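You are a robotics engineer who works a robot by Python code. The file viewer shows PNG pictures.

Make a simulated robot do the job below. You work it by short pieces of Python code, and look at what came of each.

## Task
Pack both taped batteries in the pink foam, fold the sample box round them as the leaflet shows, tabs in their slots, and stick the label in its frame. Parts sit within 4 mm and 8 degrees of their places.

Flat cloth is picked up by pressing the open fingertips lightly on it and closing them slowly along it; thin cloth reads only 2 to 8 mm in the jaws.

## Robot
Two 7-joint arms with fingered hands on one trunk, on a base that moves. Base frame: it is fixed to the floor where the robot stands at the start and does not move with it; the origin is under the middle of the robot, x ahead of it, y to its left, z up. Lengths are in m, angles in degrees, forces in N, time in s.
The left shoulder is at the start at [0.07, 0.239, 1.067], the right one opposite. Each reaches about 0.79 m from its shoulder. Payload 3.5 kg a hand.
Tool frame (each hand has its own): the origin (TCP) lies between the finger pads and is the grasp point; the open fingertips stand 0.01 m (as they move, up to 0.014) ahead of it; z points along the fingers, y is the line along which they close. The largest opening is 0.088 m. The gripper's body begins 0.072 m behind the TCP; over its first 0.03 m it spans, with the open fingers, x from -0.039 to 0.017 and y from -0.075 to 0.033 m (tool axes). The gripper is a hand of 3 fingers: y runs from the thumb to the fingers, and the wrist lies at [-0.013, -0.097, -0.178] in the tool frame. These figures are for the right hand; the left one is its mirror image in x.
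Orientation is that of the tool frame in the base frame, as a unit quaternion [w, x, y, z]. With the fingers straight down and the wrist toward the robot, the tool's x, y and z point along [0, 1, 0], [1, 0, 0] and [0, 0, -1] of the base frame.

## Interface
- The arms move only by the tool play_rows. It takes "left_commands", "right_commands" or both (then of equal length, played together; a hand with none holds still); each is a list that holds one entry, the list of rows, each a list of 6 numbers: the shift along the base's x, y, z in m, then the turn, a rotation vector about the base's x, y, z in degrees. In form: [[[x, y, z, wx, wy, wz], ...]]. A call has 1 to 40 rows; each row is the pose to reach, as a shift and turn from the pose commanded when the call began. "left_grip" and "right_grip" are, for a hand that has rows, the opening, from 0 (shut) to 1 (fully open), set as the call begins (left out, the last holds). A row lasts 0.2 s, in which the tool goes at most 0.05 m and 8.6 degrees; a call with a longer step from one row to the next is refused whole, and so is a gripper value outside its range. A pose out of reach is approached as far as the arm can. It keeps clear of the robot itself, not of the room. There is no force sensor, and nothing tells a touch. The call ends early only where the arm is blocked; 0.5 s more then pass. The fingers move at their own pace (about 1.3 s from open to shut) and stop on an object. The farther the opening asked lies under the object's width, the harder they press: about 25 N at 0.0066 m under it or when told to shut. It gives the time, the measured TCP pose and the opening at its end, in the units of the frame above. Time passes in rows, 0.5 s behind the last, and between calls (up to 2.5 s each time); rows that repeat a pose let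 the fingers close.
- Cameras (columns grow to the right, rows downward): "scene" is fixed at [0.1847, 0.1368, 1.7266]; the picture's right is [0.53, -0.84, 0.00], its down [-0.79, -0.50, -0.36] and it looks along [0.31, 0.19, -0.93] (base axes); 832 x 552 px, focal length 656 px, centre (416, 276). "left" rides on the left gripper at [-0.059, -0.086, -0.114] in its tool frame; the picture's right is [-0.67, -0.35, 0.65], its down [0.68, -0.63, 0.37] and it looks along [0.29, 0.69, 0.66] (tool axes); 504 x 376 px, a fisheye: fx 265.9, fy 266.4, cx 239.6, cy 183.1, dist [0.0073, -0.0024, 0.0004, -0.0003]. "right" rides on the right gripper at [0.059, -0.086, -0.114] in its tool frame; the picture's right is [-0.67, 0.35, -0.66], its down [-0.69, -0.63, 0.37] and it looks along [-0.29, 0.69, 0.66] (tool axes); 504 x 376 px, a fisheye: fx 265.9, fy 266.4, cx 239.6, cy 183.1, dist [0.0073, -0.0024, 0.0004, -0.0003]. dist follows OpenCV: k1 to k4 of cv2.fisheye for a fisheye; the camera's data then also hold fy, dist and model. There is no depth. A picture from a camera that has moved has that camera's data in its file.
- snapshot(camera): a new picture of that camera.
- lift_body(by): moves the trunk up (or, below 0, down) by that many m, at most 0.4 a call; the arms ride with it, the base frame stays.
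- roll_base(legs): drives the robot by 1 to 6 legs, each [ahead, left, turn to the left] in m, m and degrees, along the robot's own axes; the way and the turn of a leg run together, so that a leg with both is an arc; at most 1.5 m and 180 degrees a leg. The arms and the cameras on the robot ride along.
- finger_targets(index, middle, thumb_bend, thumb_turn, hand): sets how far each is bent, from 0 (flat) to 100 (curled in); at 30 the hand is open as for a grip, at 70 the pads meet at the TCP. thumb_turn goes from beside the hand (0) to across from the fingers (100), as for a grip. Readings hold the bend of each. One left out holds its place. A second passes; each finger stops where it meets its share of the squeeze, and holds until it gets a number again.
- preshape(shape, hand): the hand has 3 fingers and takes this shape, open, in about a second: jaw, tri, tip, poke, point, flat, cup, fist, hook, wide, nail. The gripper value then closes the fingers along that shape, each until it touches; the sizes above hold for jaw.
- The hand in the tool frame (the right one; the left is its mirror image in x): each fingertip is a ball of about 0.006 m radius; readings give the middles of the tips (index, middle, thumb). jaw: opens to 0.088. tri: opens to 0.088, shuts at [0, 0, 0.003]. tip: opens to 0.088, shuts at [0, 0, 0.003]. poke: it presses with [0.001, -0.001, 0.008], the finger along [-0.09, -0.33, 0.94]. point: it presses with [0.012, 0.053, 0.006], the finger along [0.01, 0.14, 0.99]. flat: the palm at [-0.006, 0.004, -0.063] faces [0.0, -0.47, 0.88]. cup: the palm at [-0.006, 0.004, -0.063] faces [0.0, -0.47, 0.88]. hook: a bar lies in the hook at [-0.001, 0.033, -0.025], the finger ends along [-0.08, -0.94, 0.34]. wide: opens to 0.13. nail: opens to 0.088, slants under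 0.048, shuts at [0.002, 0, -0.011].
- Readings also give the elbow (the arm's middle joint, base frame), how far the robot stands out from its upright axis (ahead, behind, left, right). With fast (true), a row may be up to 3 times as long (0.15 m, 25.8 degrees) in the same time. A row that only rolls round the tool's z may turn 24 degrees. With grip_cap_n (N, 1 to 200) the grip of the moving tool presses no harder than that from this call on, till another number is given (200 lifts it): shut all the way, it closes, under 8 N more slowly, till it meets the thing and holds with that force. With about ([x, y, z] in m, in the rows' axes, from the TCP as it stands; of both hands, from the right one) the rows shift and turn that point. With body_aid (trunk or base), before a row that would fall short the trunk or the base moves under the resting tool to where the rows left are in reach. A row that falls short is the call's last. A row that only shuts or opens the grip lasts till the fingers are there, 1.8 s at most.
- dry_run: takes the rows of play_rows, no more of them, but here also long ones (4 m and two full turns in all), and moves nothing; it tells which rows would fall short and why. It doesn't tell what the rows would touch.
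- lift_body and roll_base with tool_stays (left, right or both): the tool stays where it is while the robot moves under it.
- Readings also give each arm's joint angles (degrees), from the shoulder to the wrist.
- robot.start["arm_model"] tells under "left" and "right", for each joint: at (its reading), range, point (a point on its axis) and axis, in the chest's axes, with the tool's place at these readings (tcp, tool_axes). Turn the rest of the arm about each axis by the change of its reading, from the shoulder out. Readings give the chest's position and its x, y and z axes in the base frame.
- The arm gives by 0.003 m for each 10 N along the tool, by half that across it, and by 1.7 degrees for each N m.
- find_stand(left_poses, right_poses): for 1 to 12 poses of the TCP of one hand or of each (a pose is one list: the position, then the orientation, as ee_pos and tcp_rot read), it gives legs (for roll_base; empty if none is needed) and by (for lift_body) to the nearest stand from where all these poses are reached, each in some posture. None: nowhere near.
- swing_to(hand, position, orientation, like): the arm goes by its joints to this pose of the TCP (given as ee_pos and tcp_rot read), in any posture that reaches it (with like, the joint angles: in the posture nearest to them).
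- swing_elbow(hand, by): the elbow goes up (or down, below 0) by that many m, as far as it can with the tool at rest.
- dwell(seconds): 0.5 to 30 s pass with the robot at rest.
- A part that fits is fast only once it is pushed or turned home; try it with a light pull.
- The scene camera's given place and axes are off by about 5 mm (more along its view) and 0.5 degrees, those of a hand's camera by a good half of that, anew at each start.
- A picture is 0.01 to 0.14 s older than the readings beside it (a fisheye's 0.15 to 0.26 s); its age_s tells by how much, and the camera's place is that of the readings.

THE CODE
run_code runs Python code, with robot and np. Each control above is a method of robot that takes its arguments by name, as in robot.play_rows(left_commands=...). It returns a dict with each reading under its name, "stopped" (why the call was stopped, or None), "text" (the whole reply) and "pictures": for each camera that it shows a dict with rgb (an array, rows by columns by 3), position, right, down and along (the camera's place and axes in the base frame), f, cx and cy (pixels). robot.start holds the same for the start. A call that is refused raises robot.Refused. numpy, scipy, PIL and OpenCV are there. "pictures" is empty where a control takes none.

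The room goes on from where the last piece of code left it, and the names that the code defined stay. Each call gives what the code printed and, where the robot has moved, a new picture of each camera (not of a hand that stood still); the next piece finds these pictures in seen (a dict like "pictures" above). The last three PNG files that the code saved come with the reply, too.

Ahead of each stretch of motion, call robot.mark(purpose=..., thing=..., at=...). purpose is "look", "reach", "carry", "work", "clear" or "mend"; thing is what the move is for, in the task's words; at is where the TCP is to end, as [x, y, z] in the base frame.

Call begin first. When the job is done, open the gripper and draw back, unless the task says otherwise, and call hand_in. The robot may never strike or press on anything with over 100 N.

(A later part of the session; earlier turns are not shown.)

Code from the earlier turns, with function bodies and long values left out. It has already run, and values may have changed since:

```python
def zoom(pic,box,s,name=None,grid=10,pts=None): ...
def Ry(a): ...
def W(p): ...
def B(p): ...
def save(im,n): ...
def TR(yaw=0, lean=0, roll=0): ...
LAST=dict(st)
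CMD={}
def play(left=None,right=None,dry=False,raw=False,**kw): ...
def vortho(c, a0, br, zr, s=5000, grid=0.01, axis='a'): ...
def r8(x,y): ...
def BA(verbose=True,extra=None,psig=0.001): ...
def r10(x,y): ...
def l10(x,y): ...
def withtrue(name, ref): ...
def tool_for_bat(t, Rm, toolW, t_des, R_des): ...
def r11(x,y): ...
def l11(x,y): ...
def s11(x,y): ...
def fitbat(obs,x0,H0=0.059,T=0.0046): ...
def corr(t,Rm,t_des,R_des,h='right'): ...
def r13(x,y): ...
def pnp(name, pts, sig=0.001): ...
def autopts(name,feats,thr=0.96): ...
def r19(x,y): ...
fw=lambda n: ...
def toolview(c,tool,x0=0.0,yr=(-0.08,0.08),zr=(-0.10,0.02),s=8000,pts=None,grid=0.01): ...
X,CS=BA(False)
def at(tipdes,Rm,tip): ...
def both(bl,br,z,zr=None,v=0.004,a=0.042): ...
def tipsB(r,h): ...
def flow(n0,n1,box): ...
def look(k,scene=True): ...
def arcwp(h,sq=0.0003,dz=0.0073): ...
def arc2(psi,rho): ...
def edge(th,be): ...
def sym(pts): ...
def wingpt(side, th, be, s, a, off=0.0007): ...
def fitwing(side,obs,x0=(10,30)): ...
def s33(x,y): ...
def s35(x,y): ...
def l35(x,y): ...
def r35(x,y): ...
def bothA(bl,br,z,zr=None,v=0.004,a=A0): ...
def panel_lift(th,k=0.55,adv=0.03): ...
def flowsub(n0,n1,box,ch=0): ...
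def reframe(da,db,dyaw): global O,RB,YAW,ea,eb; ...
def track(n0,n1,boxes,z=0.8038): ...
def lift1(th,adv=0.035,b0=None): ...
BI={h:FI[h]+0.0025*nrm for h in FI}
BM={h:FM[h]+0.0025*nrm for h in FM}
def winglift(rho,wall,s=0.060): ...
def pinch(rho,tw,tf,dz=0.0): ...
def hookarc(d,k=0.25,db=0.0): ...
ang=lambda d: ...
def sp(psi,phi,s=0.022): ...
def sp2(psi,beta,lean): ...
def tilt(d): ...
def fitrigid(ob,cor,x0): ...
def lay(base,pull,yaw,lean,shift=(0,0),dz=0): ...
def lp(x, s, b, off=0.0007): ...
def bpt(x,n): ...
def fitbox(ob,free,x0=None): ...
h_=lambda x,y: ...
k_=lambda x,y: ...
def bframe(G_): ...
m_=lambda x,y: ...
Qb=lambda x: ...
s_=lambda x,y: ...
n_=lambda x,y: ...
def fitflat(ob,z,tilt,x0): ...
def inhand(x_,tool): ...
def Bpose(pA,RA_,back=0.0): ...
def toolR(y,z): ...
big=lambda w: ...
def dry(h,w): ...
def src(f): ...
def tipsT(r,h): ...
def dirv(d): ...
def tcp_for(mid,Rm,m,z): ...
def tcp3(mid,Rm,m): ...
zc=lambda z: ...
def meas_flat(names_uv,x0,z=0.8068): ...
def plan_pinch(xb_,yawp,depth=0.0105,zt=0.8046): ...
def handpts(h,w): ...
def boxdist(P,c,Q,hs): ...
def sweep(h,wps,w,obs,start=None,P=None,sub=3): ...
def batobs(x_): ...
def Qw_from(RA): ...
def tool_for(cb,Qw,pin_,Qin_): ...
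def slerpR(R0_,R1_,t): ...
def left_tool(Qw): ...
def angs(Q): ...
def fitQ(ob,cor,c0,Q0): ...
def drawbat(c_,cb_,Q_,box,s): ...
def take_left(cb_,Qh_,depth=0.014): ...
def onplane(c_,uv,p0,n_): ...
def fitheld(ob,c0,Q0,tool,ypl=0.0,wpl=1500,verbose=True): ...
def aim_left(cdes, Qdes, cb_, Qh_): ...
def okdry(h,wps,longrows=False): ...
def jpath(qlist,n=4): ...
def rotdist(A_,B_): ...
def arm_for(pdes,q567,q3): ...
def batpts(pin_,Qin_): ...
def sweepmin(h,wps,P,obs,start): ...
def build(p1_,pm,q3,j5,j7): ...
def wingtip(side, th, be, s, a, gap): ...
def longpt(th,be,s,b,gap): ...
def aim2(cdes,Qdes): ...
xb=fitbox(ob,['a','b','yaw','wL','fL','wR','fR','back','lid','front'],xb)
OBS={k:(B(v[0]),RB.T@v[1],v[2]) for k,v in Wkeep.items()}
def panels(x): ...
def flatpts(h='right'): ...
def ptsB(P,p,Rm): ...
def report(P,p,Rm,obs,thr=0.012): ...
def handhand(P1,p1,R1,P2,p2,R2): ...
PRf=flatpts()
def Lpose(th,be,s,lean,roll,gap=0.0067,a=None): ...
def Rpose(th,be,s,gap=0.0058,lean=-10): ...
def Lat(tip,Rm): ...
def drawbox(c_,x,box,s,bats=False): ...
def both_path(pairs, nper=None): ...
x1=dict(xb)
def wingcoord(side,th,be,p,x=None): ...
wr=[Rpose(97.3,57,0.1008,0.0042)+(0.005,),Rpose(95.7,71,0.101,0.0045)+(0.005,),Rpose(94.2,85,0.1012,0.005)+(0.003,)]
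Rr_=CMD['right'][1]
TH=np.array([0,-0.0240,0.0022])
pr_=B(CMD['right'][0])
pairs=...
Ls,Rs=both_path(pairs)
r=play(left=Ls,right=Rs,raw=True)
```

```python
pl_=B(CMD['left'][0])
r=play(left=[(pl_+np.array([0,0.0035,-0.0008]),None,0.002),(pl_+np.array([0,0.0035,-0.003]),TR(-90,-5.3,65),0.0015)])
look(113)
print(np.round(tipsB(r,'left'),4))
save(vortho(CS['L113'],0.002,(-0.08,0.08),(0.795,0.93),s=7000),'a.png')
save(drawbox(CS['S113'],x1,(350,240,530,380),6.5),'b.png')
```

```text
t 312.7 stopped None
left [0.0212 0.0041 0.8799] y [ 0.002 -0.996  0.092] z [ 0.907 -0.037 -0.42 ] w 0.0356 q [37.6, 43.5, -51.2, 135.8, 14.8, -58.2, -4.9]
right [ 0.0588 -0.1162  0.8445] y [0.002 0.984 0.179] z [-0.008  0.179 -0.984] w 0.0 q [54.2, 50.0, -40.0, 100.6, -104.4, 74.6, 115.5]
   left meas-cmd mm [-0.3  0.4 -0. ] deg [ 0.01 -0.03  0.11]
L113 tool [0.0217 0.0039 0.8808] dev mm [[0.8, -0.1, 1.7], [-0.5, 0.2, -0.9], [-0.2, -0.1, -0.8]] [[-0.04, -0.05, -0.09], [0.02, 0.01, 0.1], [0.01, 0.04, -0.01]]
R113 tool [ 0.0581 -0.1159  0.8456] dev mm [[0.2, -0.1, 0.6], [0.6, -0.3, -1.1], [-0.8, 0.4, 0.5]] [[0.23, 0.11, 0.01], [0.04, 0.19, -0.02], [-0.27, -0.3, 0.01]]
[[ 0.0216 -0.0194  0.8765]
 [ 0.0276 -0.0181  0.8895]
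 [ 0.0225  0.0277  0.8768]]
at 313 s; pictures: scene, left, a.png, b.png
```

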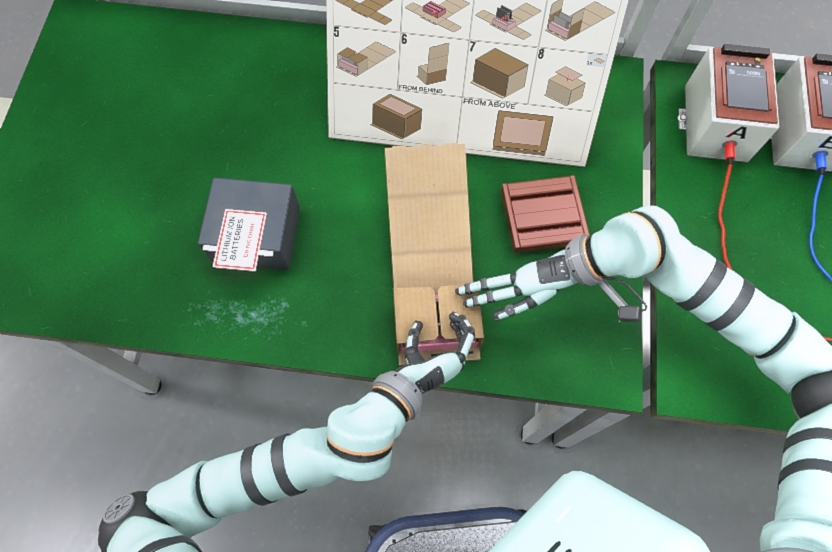

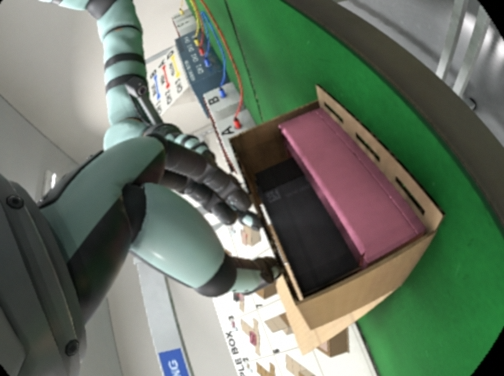

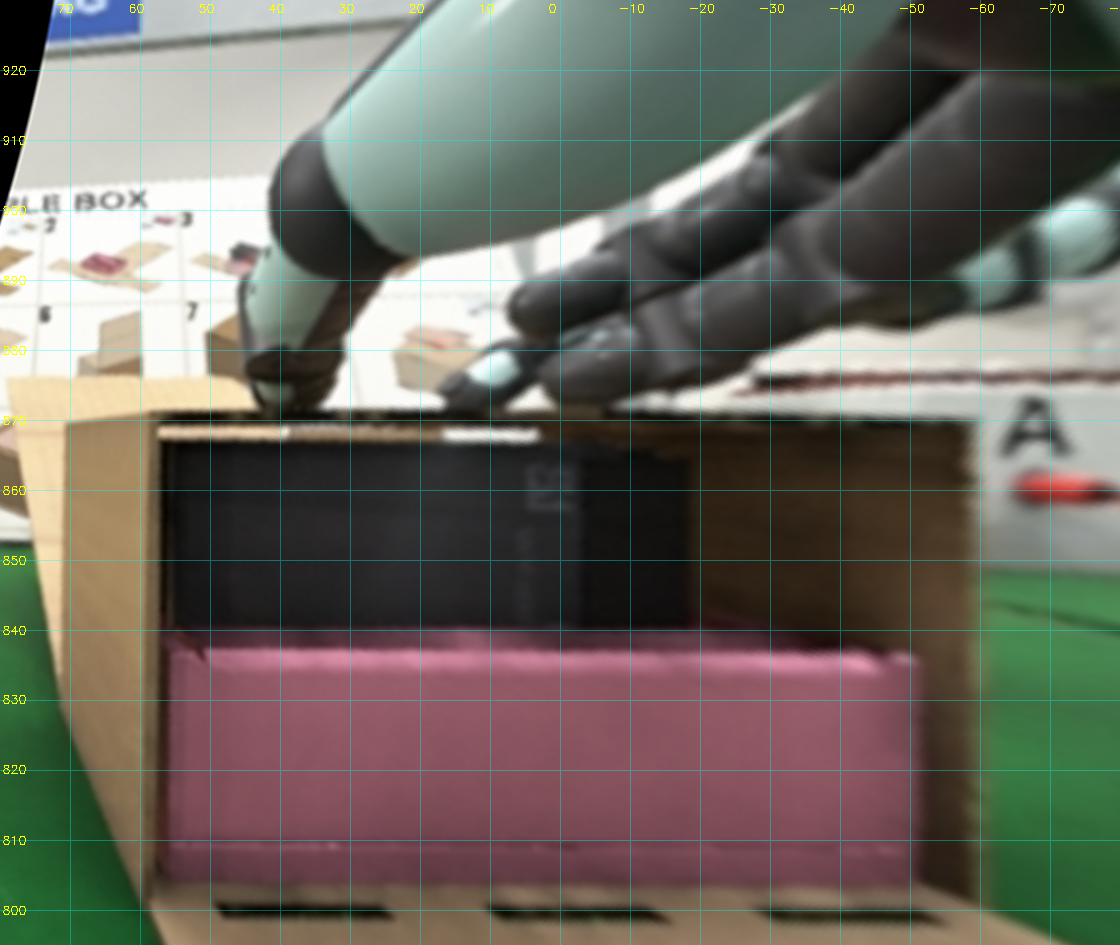

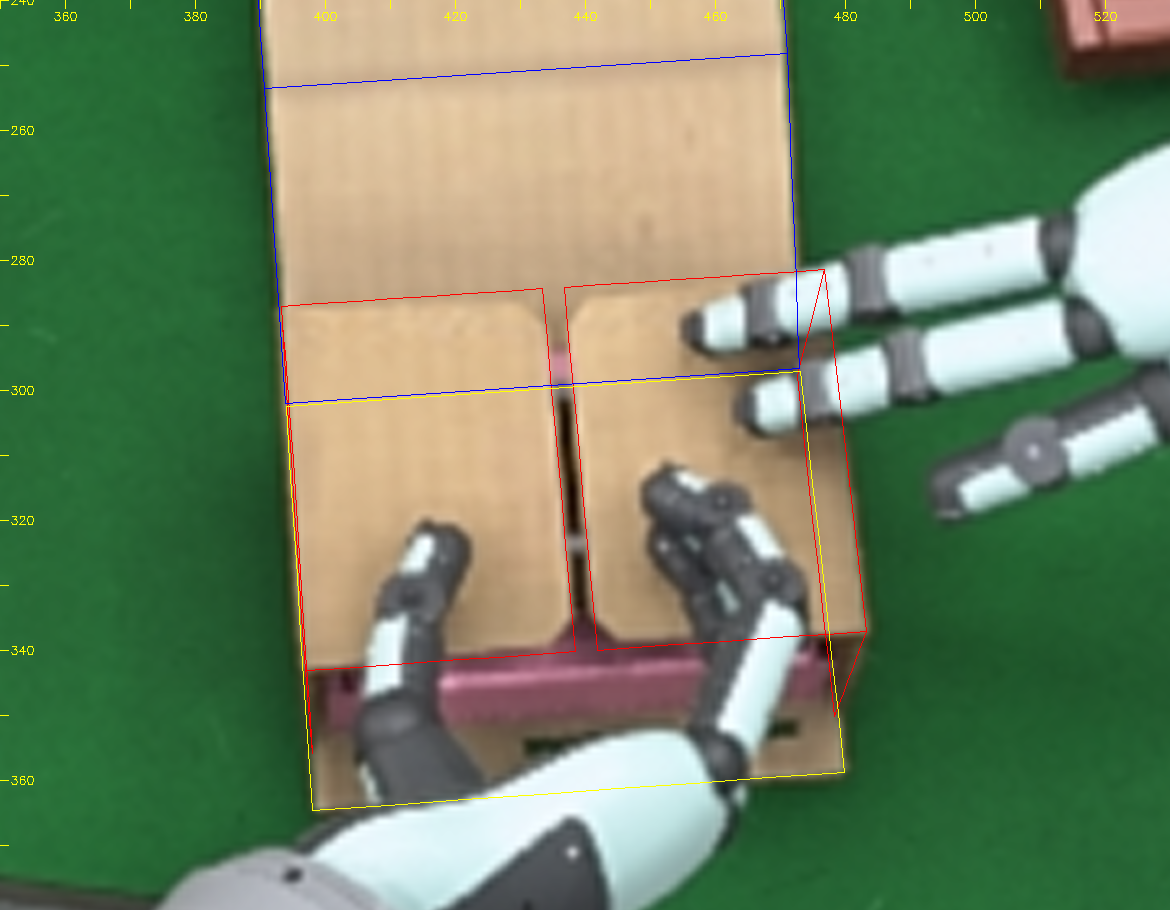

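```python
print(x1); print(xb); print(CMD)
print({k:v for k,v in OBS.items()} if isinstance(OBS,dict) else OBS)
look(114)
```

```text
{'a': 0, 'b': 0, 'z': 0.8031, 'yaw': 0, 'pitch': 0, 'roll': 0, 'wL': 90, 'fL': 90, 'wR': 90, 'fR': 90, 'back': np.float64(34.52265367972563), 'lid': np.float64(-16.887837788121953), 'front': np.float64(5.237821390795601)}
{'a': 0, 'b': 0, 'z': 0.8031, 'yaw': 0, 'pitch': 0, 'roll': 0, 'wL': np.float64(2.4418628063049193), 'fL': np.float64(15.175106600611644), 'wR': np.float64(40.962223551163184), 'fR': np.float64(7.39563174496683), 'back': np.float64(34.52265367972563), 'lid': np.float64(-16.887837788121953), 'front': np.float64(5.237821390795601)}
{'left': (array([0.4194, 0.244 , 0.8799]), array([[ 0.2907,  0.5903,  0.753 ],
       [ 0.318 , -0.8019,  0.5058],
       [ 0.9024,  0.0924, -0.4208]])), 'right': (array([0.5189, 0.1691, 0.846 ]), array([[-0.8053, -0.5838, -0.1029],
       [-0.5928,  0.7931,  0.1398],
       [ 0.    ,  0.1736, -0.9848]]))}
{'table': (array([ 0.3458, -0.0699,  0.782 ]), array([[ 0.9807,  0.1957,  0.    ],
       [-0.1957,  0.9807,  0.    ],
       [ 0.    ,  0.    ,  1.    ]]), array([0.4 , 1.5 , 0.02])), 'wingR': (array([ 0.0412, -0.1108,  0.85  ]), array([[ 1.    , -0.0064,  0.    ],
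       [ 0.0064,  1.    ,  0.    ],
       [ 0.    ,  0.    ,  1.    ]]), array([0.045, 0.055, 0.045])), 'wingL': (array([0.0397, 0.1192, 0.82  ]), array([[ 1.    , -0.0064,  0.    ],
       [ 0.0064,  1.    ,  0.    ],
       [ 0.    ,  0.    ,  1.    ]]), array([0.045, 0.065, 0.02 ])), 'disp': (array([0.1987, 0.2702, 0.84  ]), array([[ 1.    , -0.0064,  0.    ],
       [ 0.0064,  1.    ,  0.    ],
       [ 0.    ,  0.    ,  1.    ]]), array([0.09 , 0.075, 0.04 ])), 'foam': (array([0.0404, 0.0012, 0.82  ]), array([[ 1.    , -0.0064,  0.    ],
       [ 0.0064,  1.    ,  0.    ],
       [ 0.    ,  0.    ,  1.    ]]), array([0.04  , 0.056 , 0.0185])), 'rack': (array([ 0.2017, -0.1948,  0.812 ]), array([[ 1.    , -0.0064,  0.    ],
       [ 0.0064,  1.    ,  0.    ],
       [ 0.    ,  0.    ,  1.    ]]), array([0.06 , 0.062, 0.013])), 'bat1': (array([0.0564, 0.0043, 0.85  ]), array([[ 1.    , -0.0064,  0.    ],
       [ 0.0064,  1.    ,  0.    ],
       [ 0.    ,  0.    ,  1.    ]]), array([0.004, 0.045, 0.02 ]))}
L114 tool [0.0217 0.0039 0.8808] dev mm [[0.8, -0.1, 1.7], [-0.5, 0.2, -0.9], [-0.2, -0.1, -0.8]] [[-0.04, -0.05, -0.09], [0.02, 0.01, 0.1], [0.01, 0.04, -0.01]]
R114 tool [ 0.0581 -0.1159  0.8456] dev mm [[0.2, -0.1, 0.6], [0.6, -0.3, -1.1], [-0.8, 0.4, 0.5]] [[0.23, 0.11, 0.01], [0.04, 0.19, -0.02], [-0.27, -0.3, 0.01]]
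at 313 s; pictures: none, as the robot has not moved
```

```python
from PIL import Image
Image.fromarray(CS['S114']['rgb']).save('s.png');Image.fromarray(CS['L114']['rgb']).resize((1008,752)).save('l.png');Image.fromarray(CS['R114']['rgb']).resize((1008,752)).save('r.png')
```

```text
at 313 s; pictures: s.png, l.png, r.png
```

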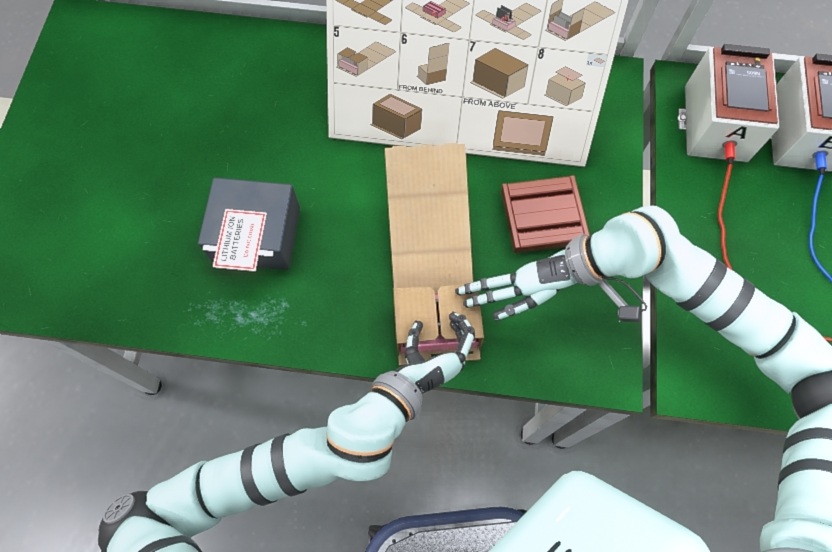

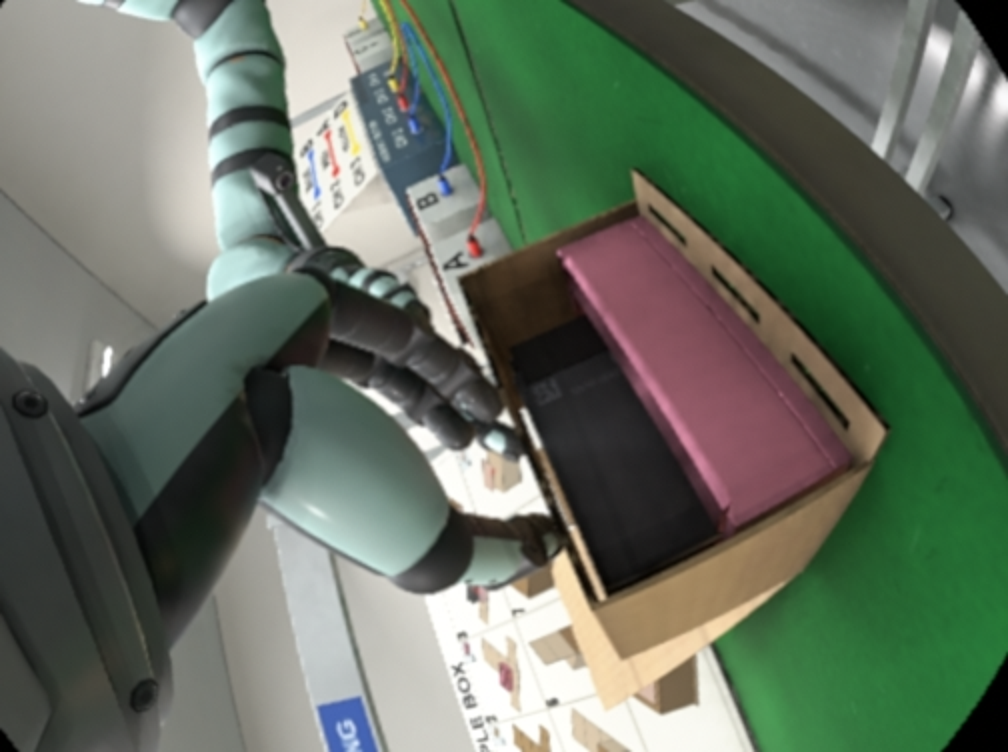

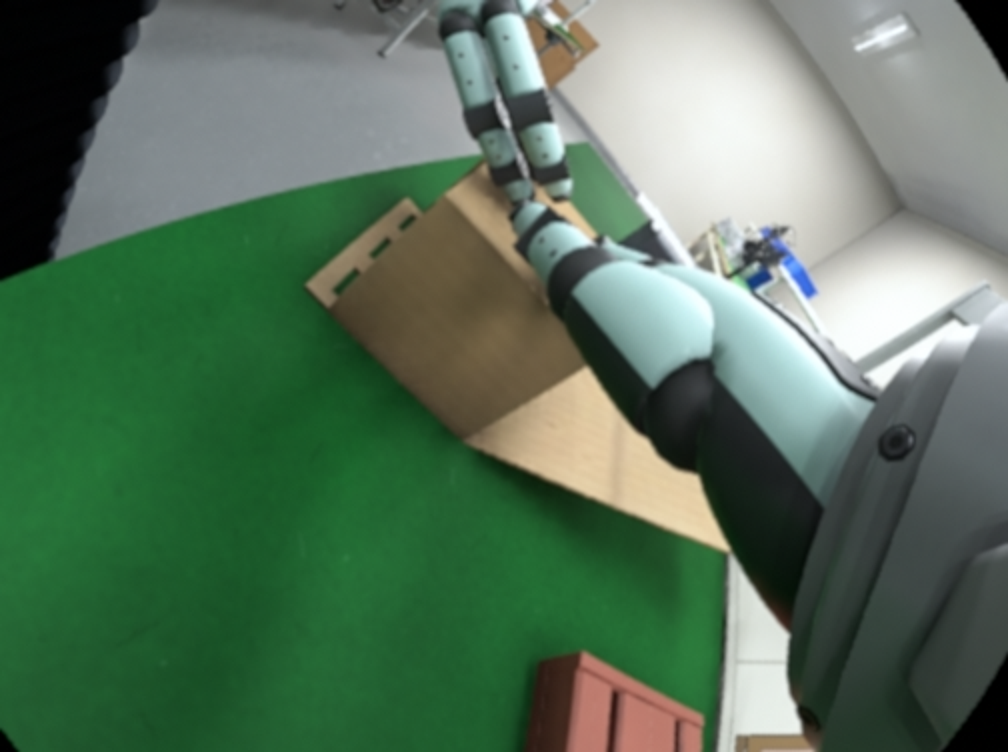

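```python
zoom(CS['S114'],(320,0,630,170),4,'a.png',grid=0)
save(drawbox(CS['S114'],x1,(340,130,560,380),4),'b.png')
save(vortho(CS['L114'],0.002,(-0.08,0.08),(0.795,0.93),s=7000),'c.png')
print(BM,BI,TH)
```

```text
{'left': array([ 0.0087,  0.0883, -0.0155]), 'right': array([-0.0087,  0.0885, -0.0162])} {'left': array([-0.0089,  0.0824, -0.0229]), 'right': array([ 0.0089,  0.0824, -0.0229])} [ 0.     -0.024   0.0022]
at 313 s; pictures: a.png, b.png, c.png
```

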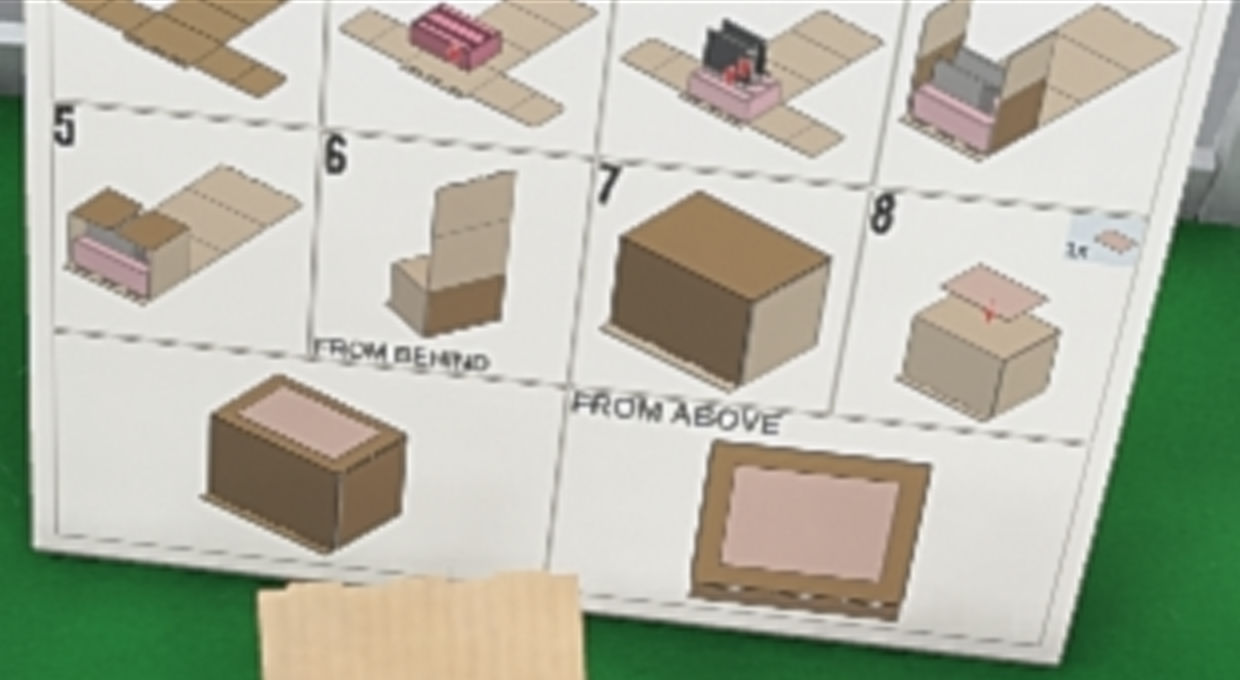

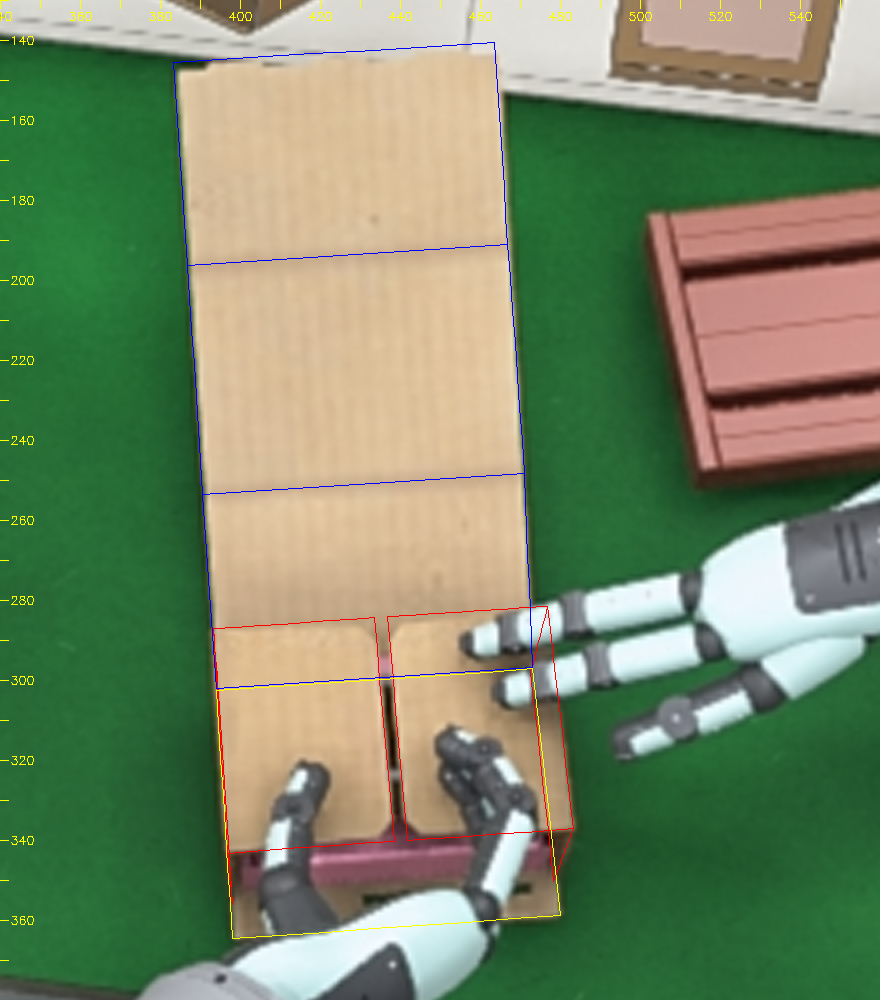

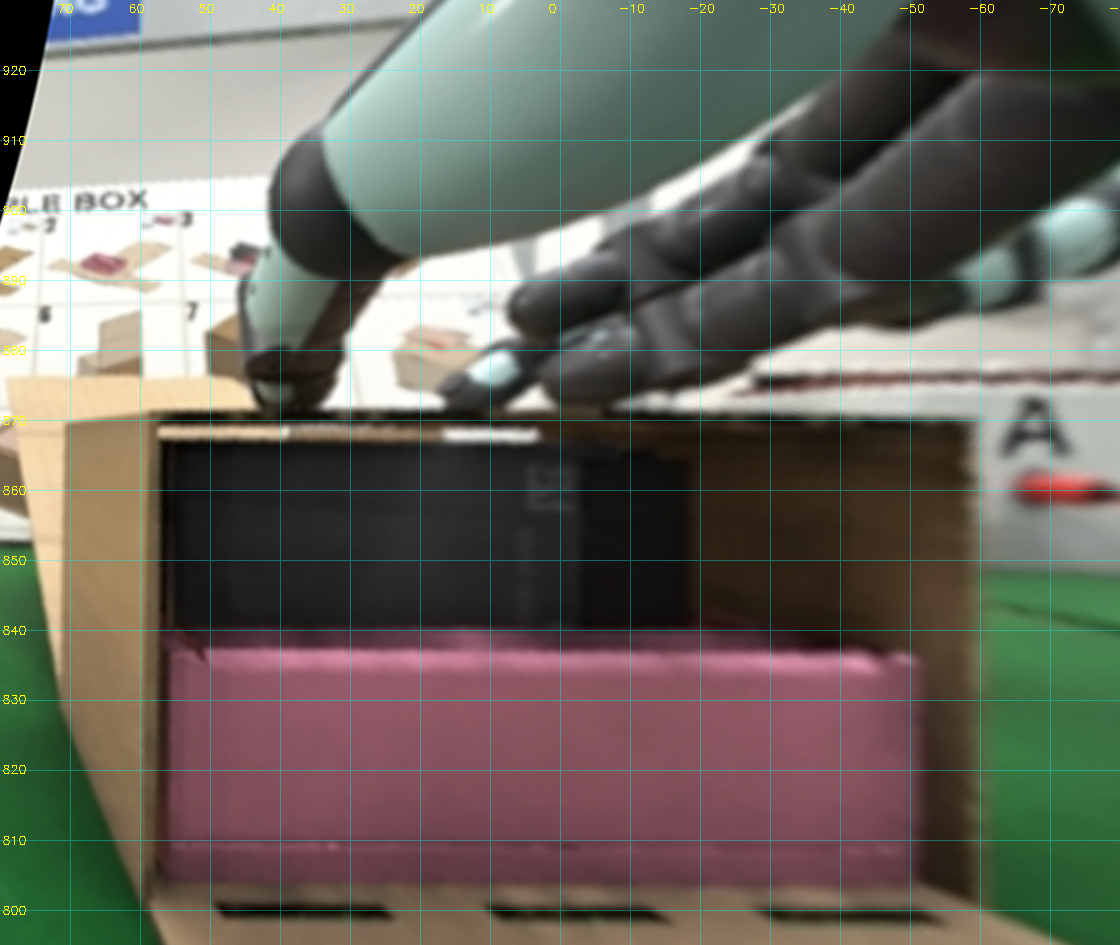

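```python
Rg=TR(90,-25)
PRf2=PRf.copy()
print(len(PRf2), tipsT(LAST,'right'))
def obsx(x,extra=True):
    o=panels(x)
    if extra:
        for k in('table','rack','disp'): o[k]=OBS[k]
    return o
MT=BM['right']
def Rat(tip,Rm): return (at(tip,Rm,MT),Rm)
w=[Rat((0.075,-0.06,0.897),TR(90,-12)),Rat((0.11,-0.09,0.895),TR(90,-16)),Rat((0.175,-0.095,0.87),TR(90,-22)),Rat((0.212,-0.085,0.850),Rg),Rat((0.214,-0.06,0.848),Rg),Rat((0.214,-0.033,0.848),Rg)]
sweep('right',w,0,obsx(x1),P=PRf)
for p,Rm in w: print(np.round(p,4),report(PRf,p,Rm,obsx(x1),0.02))
print(okdry('right',w))
```

```text
56 [[ 0.0104  0.0793 -0.0201]
 [-0.0086  0.0891 -0.0158]
 [ 0.0341  0.0472 -0.0403]]
  wallL      83.1 mm at TCP [ 0.057 -0.116  0.846] pt [-0.009  0.088 -0.016]
  flapL      27.7 mm at TCP [ 0.057 -0.116  0.846] pt [-0.009  0.088 -0.016]
  wallR      7.7 mm at TCP [ 0.057 -0.116  0.846] pt [-0.009  0.073 -0.028]
  flapR      -3.7 mm at TCP [ 0.057 -0.116  0.846] pt [-0.009  0.088 -0.016]
  back       23.3 mm at TCP [ 0.205 -0.106  0.796] pt [ 0.041  0.043 -0.037]
  lid        -3.1 mm at TCP [ 0.205 -0.106  0.796] pt [ 0.009  0.068 -0.034]
  front      10.8 mm at TCP [ 0.205 -0.106  0.796] pt [-0.01   0.063 -0.036]
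  table      36.1 mm at TCP [ 0.205 -0.133  0.796] pt [ 0.02   0.002 -0.06 ]
  rack       13.1 mm at TCP [ 0.205 -0.133  0.796] pt [ 0.02   0.002 -0.06 ]
  disp       222.2 mm at TCP [ 0.205 -0.106  0.796] pt [-0.009  0.088 -0.016]
[ 0.0663 -0.1432  0.8628]  wallR 16.7@[-9, 88, -16] flapR 16.0@[-9, 88, -16]
[ 0.1013 -0.1706  0.855 ] 
[ 0.1663 -0.171   0.8218] 
[ 0.2033 -0.1584  0.7979]  rack 15.1@[20, 2, -60]
[ 0.2053 -0.1334  0.7959]  lid 6.6@[9, 82, -23] front 18.8@[-9, 81, -22] rack 13.1@[20, 2, -60]
[ 0.2053 -0.1064  0.7959]  lid -3.1@[9, 68, -34] front 10.8@[-10, 63, -36] rack 13.3@[20, 2, -60]
(True, 'every row is in reach\nright fingertips at the last pose, as now bent (base frame): [[0.588, 0.309, 0.847], [0.598, 0.329, 0.847], [0.591, 0.264, 0.851]]')
at 313 s; pictures: scene
```

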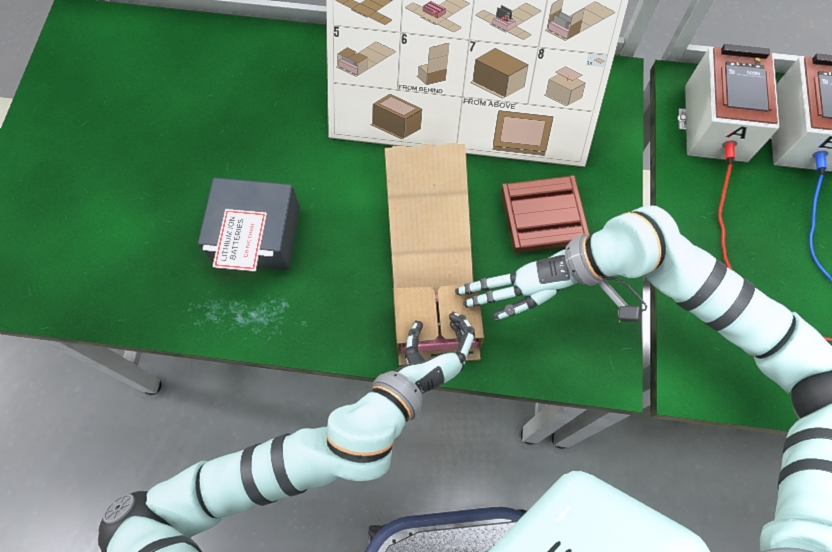

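```python
w=[Rat((0.075,-0.06,0.897),TR(90,-12)),Rat((0.11,-0.09,0.895),TR(90,-16)),Rat((0.18,-0.095,0.87),TR(90,-22)),Rat((0.219,-0.085,0.848),Rg),Rat((0.222,-0.076,0.846),Rg),Rat((0.222,-0.075,0.846),Rg)]
w2=[Rat((0.222,-0.033,0.846),Rg)]
sweep('right',w[1:]+w2,0,obsx(x1),P=PRf,start=(W(w[0][0]),w[0][1]))
ok,t=okdry('right',w+w2);print(t)
if ok:
    robot.mark(purpose='reach',thing='long panel of the box (back wall and lid)',at=W(w2[-1][0]).tolist())
    r=play(right=w)
    print(tipsB(r,'right'),tipsB(r,'left'))
    look(115)
    save(drawbox(CS['R115'],x1,(100,0,504,376),2.6),'a.png')
    save(vortho(CS['L115'],0.002,(-0.08,0.08),(0.795,0.93),s=5000),'c.png')
```

```text
wallL      114.0 mm at TCP [ 0.066 -0.143  0.863] pt [-0.009  0.088 -0.016]
  flapL      60.1 mm at TCP [ 0.066 -0.143  0.863] pt [-0.009  0.088 -0.016]
  wallR      16.7 mm at TCP [ 0.066 -0.143  0.863] pt [-0.009  0.088 -0.016]
  flapR      16.0 mm at TCP [ 0.066 -0.143  0.863] pt [-0.009  0.088 -0.016]
  back       28.6 mm at TCP [ 0.213 -0.106  0.794] pt [ 0.041  0.043 -0.037]
  lid        1.2 mm at TCP [ 0.213 -0.106  0.794] pt [ 0.009  0.068 -0.034]
  front      9.2 mm at TCP [ 0.213 -0.106  0.794] pt [-0.01   0.063 -0.036]
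  table      34.1 mm at TCP [ 0.213 -0.149  0.794] pt [ 0.02   0.002 -0.06 ]
  rack       11.1 mm at TCP [ 0.213 -0.149  0.794] pt [ 0.02   0.002 -0.06 ]
  disp       222.3 mm at TCP [ 0.213 -0.106  0.794] pt [-0.009  0.088 -0.016]
right hand would fall short: row 8, 9, 10 (row 8: the arm is stretched; short by 0.01 m and 0.0 degrees; the last pose is in reach with the trunk moved by -0.1 m; with body_aid the robot looks for a place from which the rows are in reach)
right fingertips at the last pose, as now bent (base frame): [[0.594, 0.314, 0.845], [0.604, 0.334, 0.845], [0.598, 0.269, 0.849]]
at 313 s; pictures: scene
```

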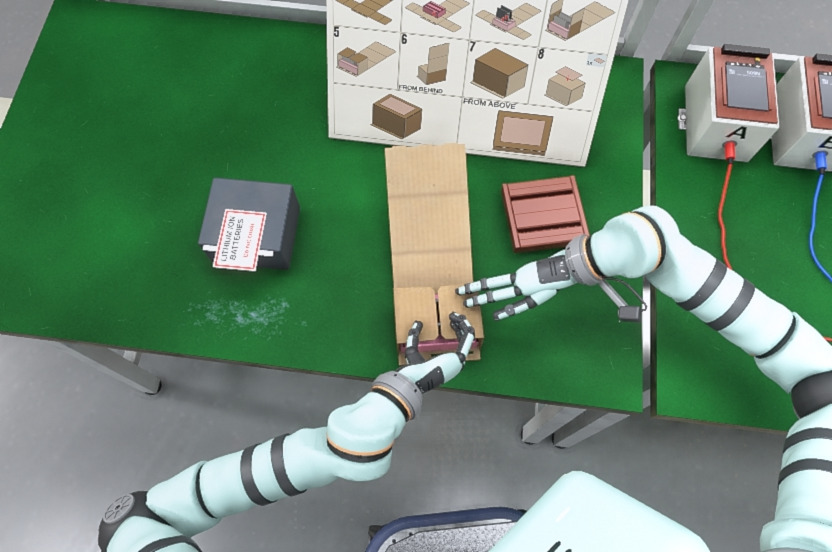

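```python
Rg2=TR(78,-25)
w=[Rat((0.075,-0.06,0.897),TR(89,-12)),Rat((0.11,-0.09,0.895),TR(86,-16)),Rat((0.175,-0.095,0.87),TR(81,-22)),Rat((0.214,-0.085,0.847),Rg2),Rat((0.218,-0.076,0.845),Rg2),Rat((0.218,-0.075,0.845),Rg2)]
w2=[Rat((0.226,-0.035,0.845),Rg2)]
sweep('right',w[1:]+w2,0,obsx(x1),P=PRf,start=(W(w[0][0]),w[0][1]))
ok,t=okdry('right',w+w2);print(t)
```

```text
wallL      114.0 mm at TCP [ 0.065 -0.143  0.863] pt [-0.009  0.088 -0.016]
  flapL      60.1 mm at TCP [ 0.065 -0.143  0.863] pt [-0.009  0.088 -0.016]
  wallR      16.7 mm at TCP [ 0.065 -0.143  0.863] pt [-0.009  0.088 -0.016]
  flapR      16.0 mm at TCP [ 0.065 -0.143  0.863] pt [-0.009  0.088 -0.016]
  back       18.6 mm at TCP [ 0.202 -0.105  0.793] pt [ 0.041  0.043 -0.037]
  lid        0.4 mm at TCP [ 0.202 -0.105  0.793] pt [ 0.009  0.064 -0.038]
  front      11.3 mm at TCP [ 0.202 -0.105  0.793] pt [-0.01   0.063 -0.036]
  table      33.1 mm at TCP [ 0.194 -0.146  0.793] pt [ 0.02   0.002 -0.06 ]
  rack       10.1 mm at TCP [ 0.194 -0.146  0.793] pt [ 0.02   0.002 -0.06 ]
  disp       224.3 mm at TCP [ 0.202 -0.105  0.793] pt [-0.009  0.088 -0.016]
every row is in reach
right fingertips at the last pose, as now bent (base frame): [[0.595, 0.317, 0.844], [0.609, 0.334, 0.844], [0.589, 0.272, 0.848]]
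at 313 s; pictures: scene
```

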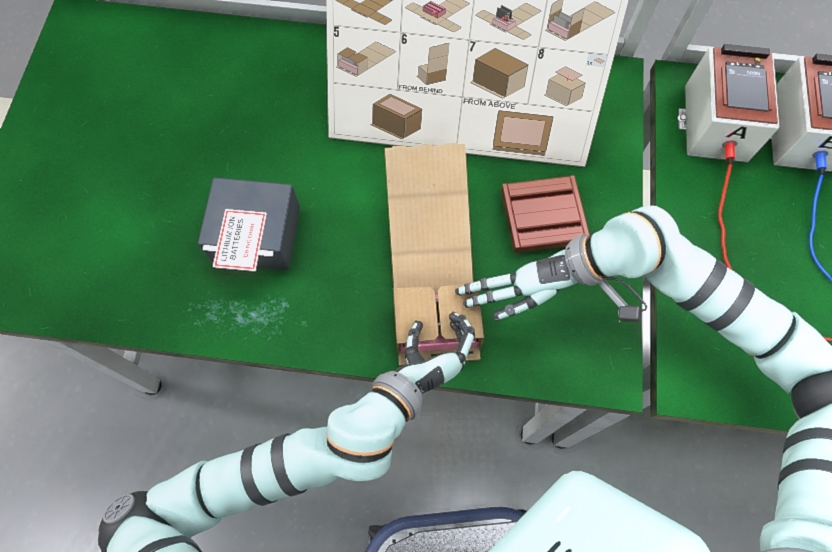

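```python
robot.mark(purpose='reach',thing='long panel of the box (back wall and lid)',at=W(w2[-1][0]).tolist())
r=play(right=w)
print(tipsB(r,'right'),tipsB(r,'left'))
look(115)
save(drawbox(CS['R115'],x1,(100,0,504,376),2.6),'a.png')
save(vortho(CS['L115'],0.002,(-0.08,0.08),(0.795,0.93),s=5000),'c.png')
```

```text
t 315.1 stopped None
left [0.022  0.0038 0.8807] y [ 0.002 -0.996  0.092] z [ 0.907 -0.037 -0.42 ] w 0.0362 q [37.6, 43.4, -51.2, 135.8, 14.8, -58.2, -4.9]
right [ 0.1953 -0.145   0.7918] y [0.193 0.884 0.425] z [ 0.083  0.417 -0.905] w 0.0 q [57.4, 36.1, -33.5, 57.1, -88.7, 71.2, 84.4]
   right meas-cmd mm [ 1.1 -0.  -1.1] deg [ 0.22  0.36 -0.13]
[[ 0.1988 -0.081   0.8438]
 [ 0.2196 -0.0745  0.8439]
 [ 0.1678 -0.1128  0.8486]] [[ 0.0224 -0.0197  0.8773]
 [ 0.0284 -0.0184  0.8903]
 [ 0.0232  0.0292  0.8769]]
L115 tool [0.022  0.0035 0.8807] dev mm [[0.6, -0.5, 0.8], [-0.1, 0.3, -0.0], [-0.5, 0.2, -0.8]] [[0.01, -0.02, -0.09], [0.0, -0.01, 0.1], [-0.01, 0.03, -0.01]]
R115 tool [ 0.195  -0.1451  0.7925] dev mm [[0.4, -0.4, 0.3], [0.3, 0.2, -0.7], [-0.8, 0.2, 0.4]] [[0.08, 0.02, -0.06], [0.07, 0.17, -0.03], [-0.15, -0.19, 0.1]]
at 315 s; pictures: scene, right, a.png, c.png
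```

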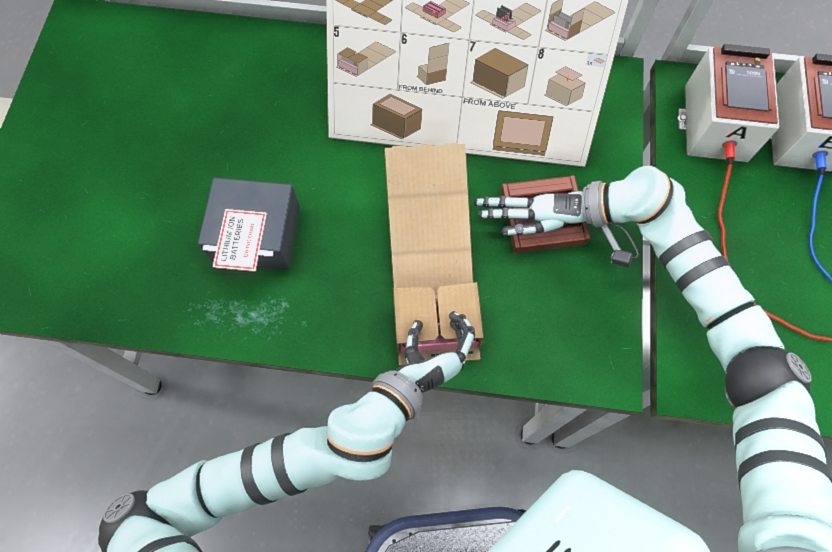

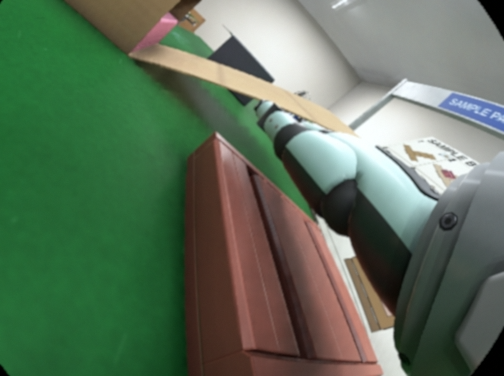

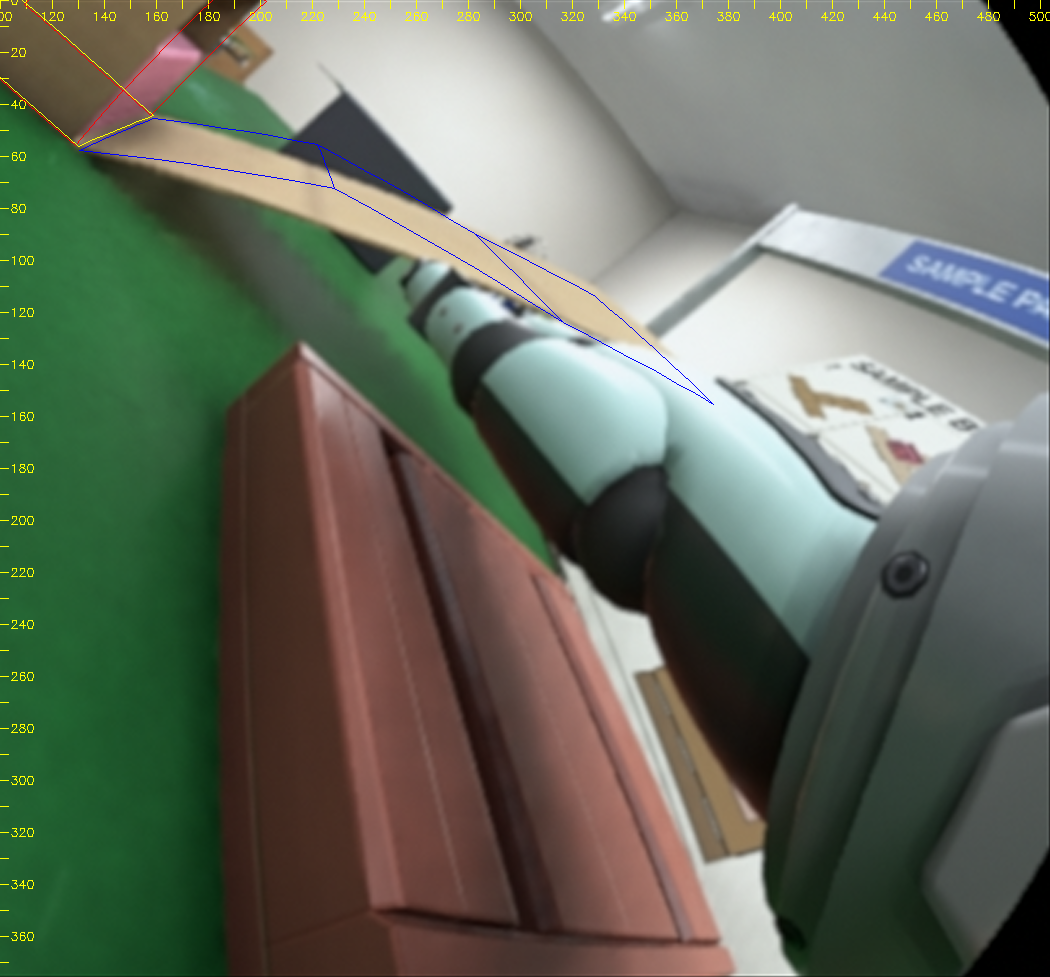

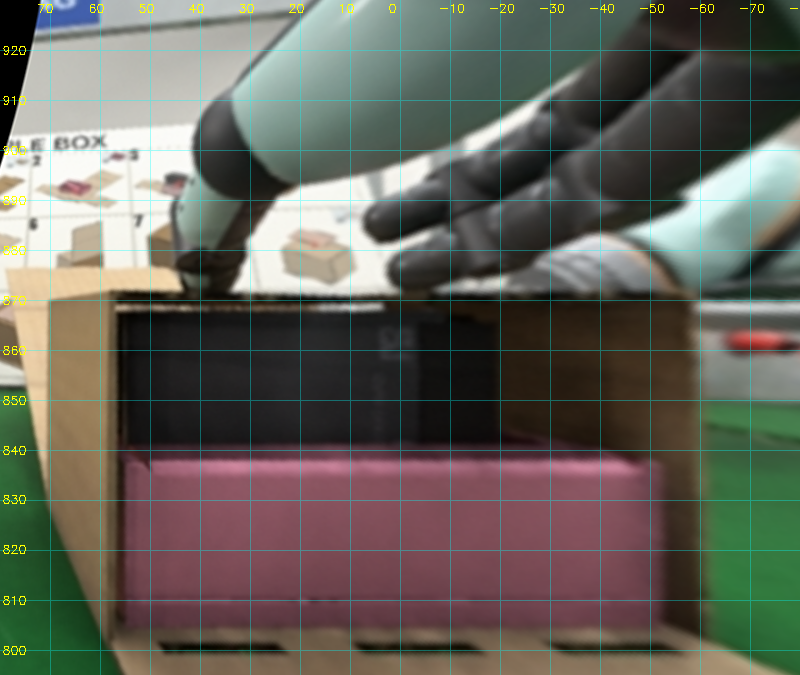

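```python
save(vortho(CS['R115'],-0.0593,(0.06,0.32),(0.79,0.93),s=5000,axis='b'),'a.png')
save(vortho(CS['R115'],0.0593,(0.06,0.32),(0.79,0.93),s=5000,axis='b'),'b.png')
print(B(CS['R115']['position']))
```

```text
[ 0.1111 -0.2574  0.8593]
at 315 s; pictures: a.png, b.png
```

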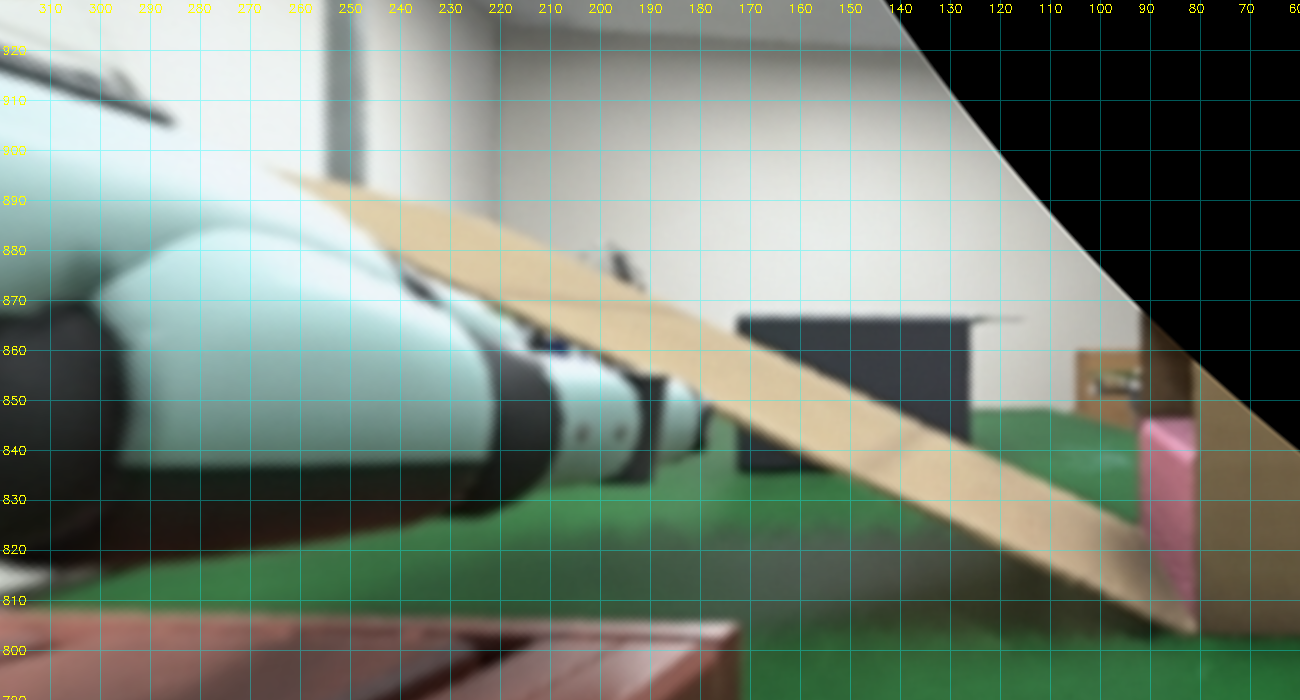

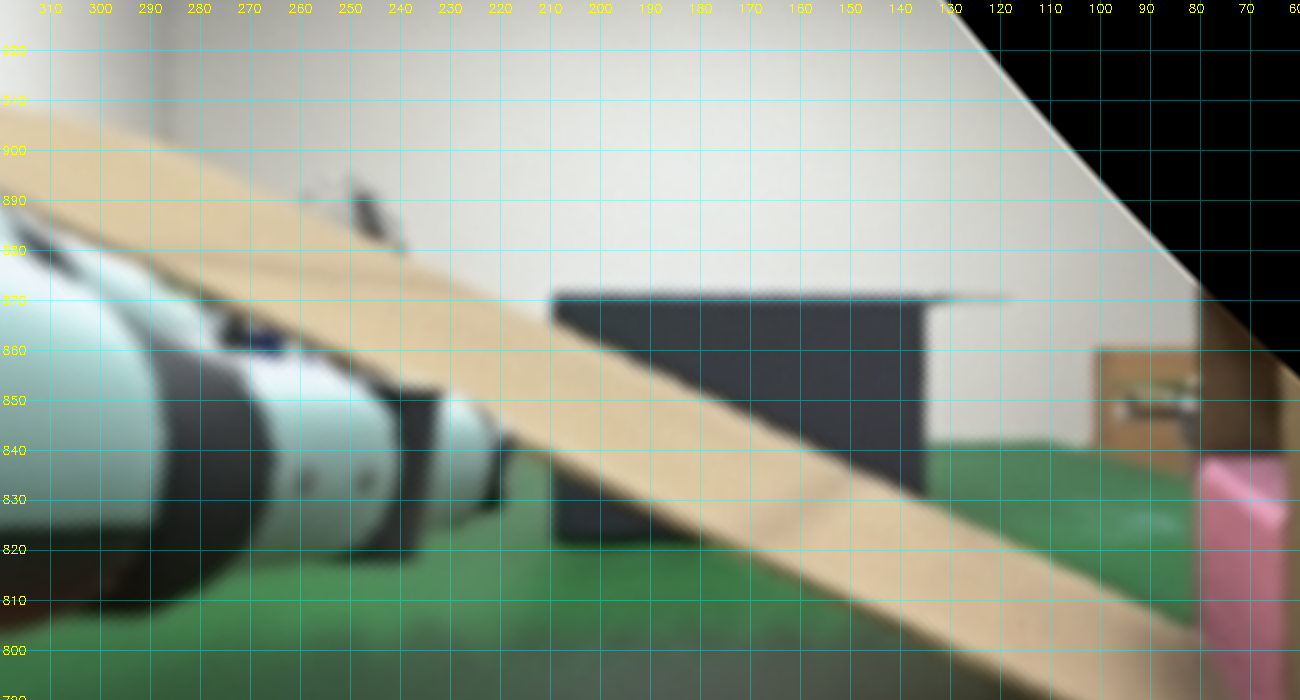

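```python
x1.update(back=25.5,lid=0.5,front=-3.)
IT=np.array([0.0104,0.0793,-0.0201])
def Rix(th,be,s=0.138,b=-0.041,gap=0.007,Rm=Rg): return (at(longpt(th,be,s,b,gap),Rm,IT),Rm)
w2=[Rat((0.222,-0.055,0.8445),Rg2),Rat((0.226,-0.035,0.8455),Rg2)]
seq=[(26,4),(32,8),(40,10),(48,10),(56,10),(64,10),(72,10),(79,10),(85,10),(89,11),(90,11.5)]
w3=[]
for th,be in seq:
    yaw=78+12*min(1,(th-26)/46)
    w3.append(Rix(th,be,Rm=TR(yaw,-25)))
    x=dict(x1,back=th,lid=be)
    print(th,be,np.round(w3[-1][0],4),report(PRf,*w3[-1],obsx(x),0.02))
for p,Rm in w2: print(np.round(p,4),report(PRf,p,Rm,obsx(x1),0.02))
w4=[Rix(90,be) for be in(20,30,40,50,60,70,80,90)]
print(okdry('right',w2+w3+w4)[1])
```

```text
26 4 [ 0.2054 -0.1052  0.8097]  lid -8.1@[9, 72, -31] front 1.5@[-9, 68, -32]
32 8 [ 0.198  -0.1052  0.8264]  lid -8.1@[9, 68, -34] front 4.1@[-10, 63, -36]
40 10 [ 0.1873 -0.1052  0.8435]  lid -8.2@[9, 68, -34] front 6.7@[-10, 63, -36]
48 10 [ 0.1758 -0.1051  0.8569]  lid -7.0@[9, 68, -34] front 6.3@[9, 64, -38]
56 10 [ 0.1626 -0.105   0.8683]  lid -5.6@[9, 68, -34] front 5.2@[9, 64, -38]
64 10 [ 0.1479 -0.1047  0.8775]  lid -4.0@[9, 68, -34] front 4.8@[9, 64, -38]
72 10 [ 0.1321 -0.1044  0.8842]  lid -2.4@[9, 68, -34] front 5.1@[9, 64, -38]
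79 10 [ 0.1156 -0.1044  0.8879]  lid -1.4@[9, 68, -34] front 5.5@[9, 64, -38]
85 10 [ 0.1012 -0.1044  0.8895]  lid -0.6@[9, 68, -34] front 6.1@[9, 64, -38]
89 11 [ 0.0905 -0.1044  0.8896]  lid 0.1@[9, 68, -34] front 6.6@[9, 64, -38]
90 11.5 [ 0.0875 -0.1044  0.8895]  lid 0.3@[9, 68, -34] front 6.8@[9, 64, -38]
[ 0.1982 -0.1249  0.7924]  lid 3.7@[9, 79, -26] front 19.8@[-9, 77, -25] rack 9.6@[20, 2, -60]
[ 0.2022 -0.1049  0.7934]  back 16.7@[41, 43, -37] lid -3.0@[9, 64, -38] front 12.5@[-10, 63, -36] rack 11.6@[-27, -60, -90]
every row is in reach
right fingertips at the last pose, as now bent (base frame): [[0.445, 0.206, 0.883], [0.454, 0.226, 0.884], [0.448, 0.161, 0.888]]
at 315 s; pictures: scene
```

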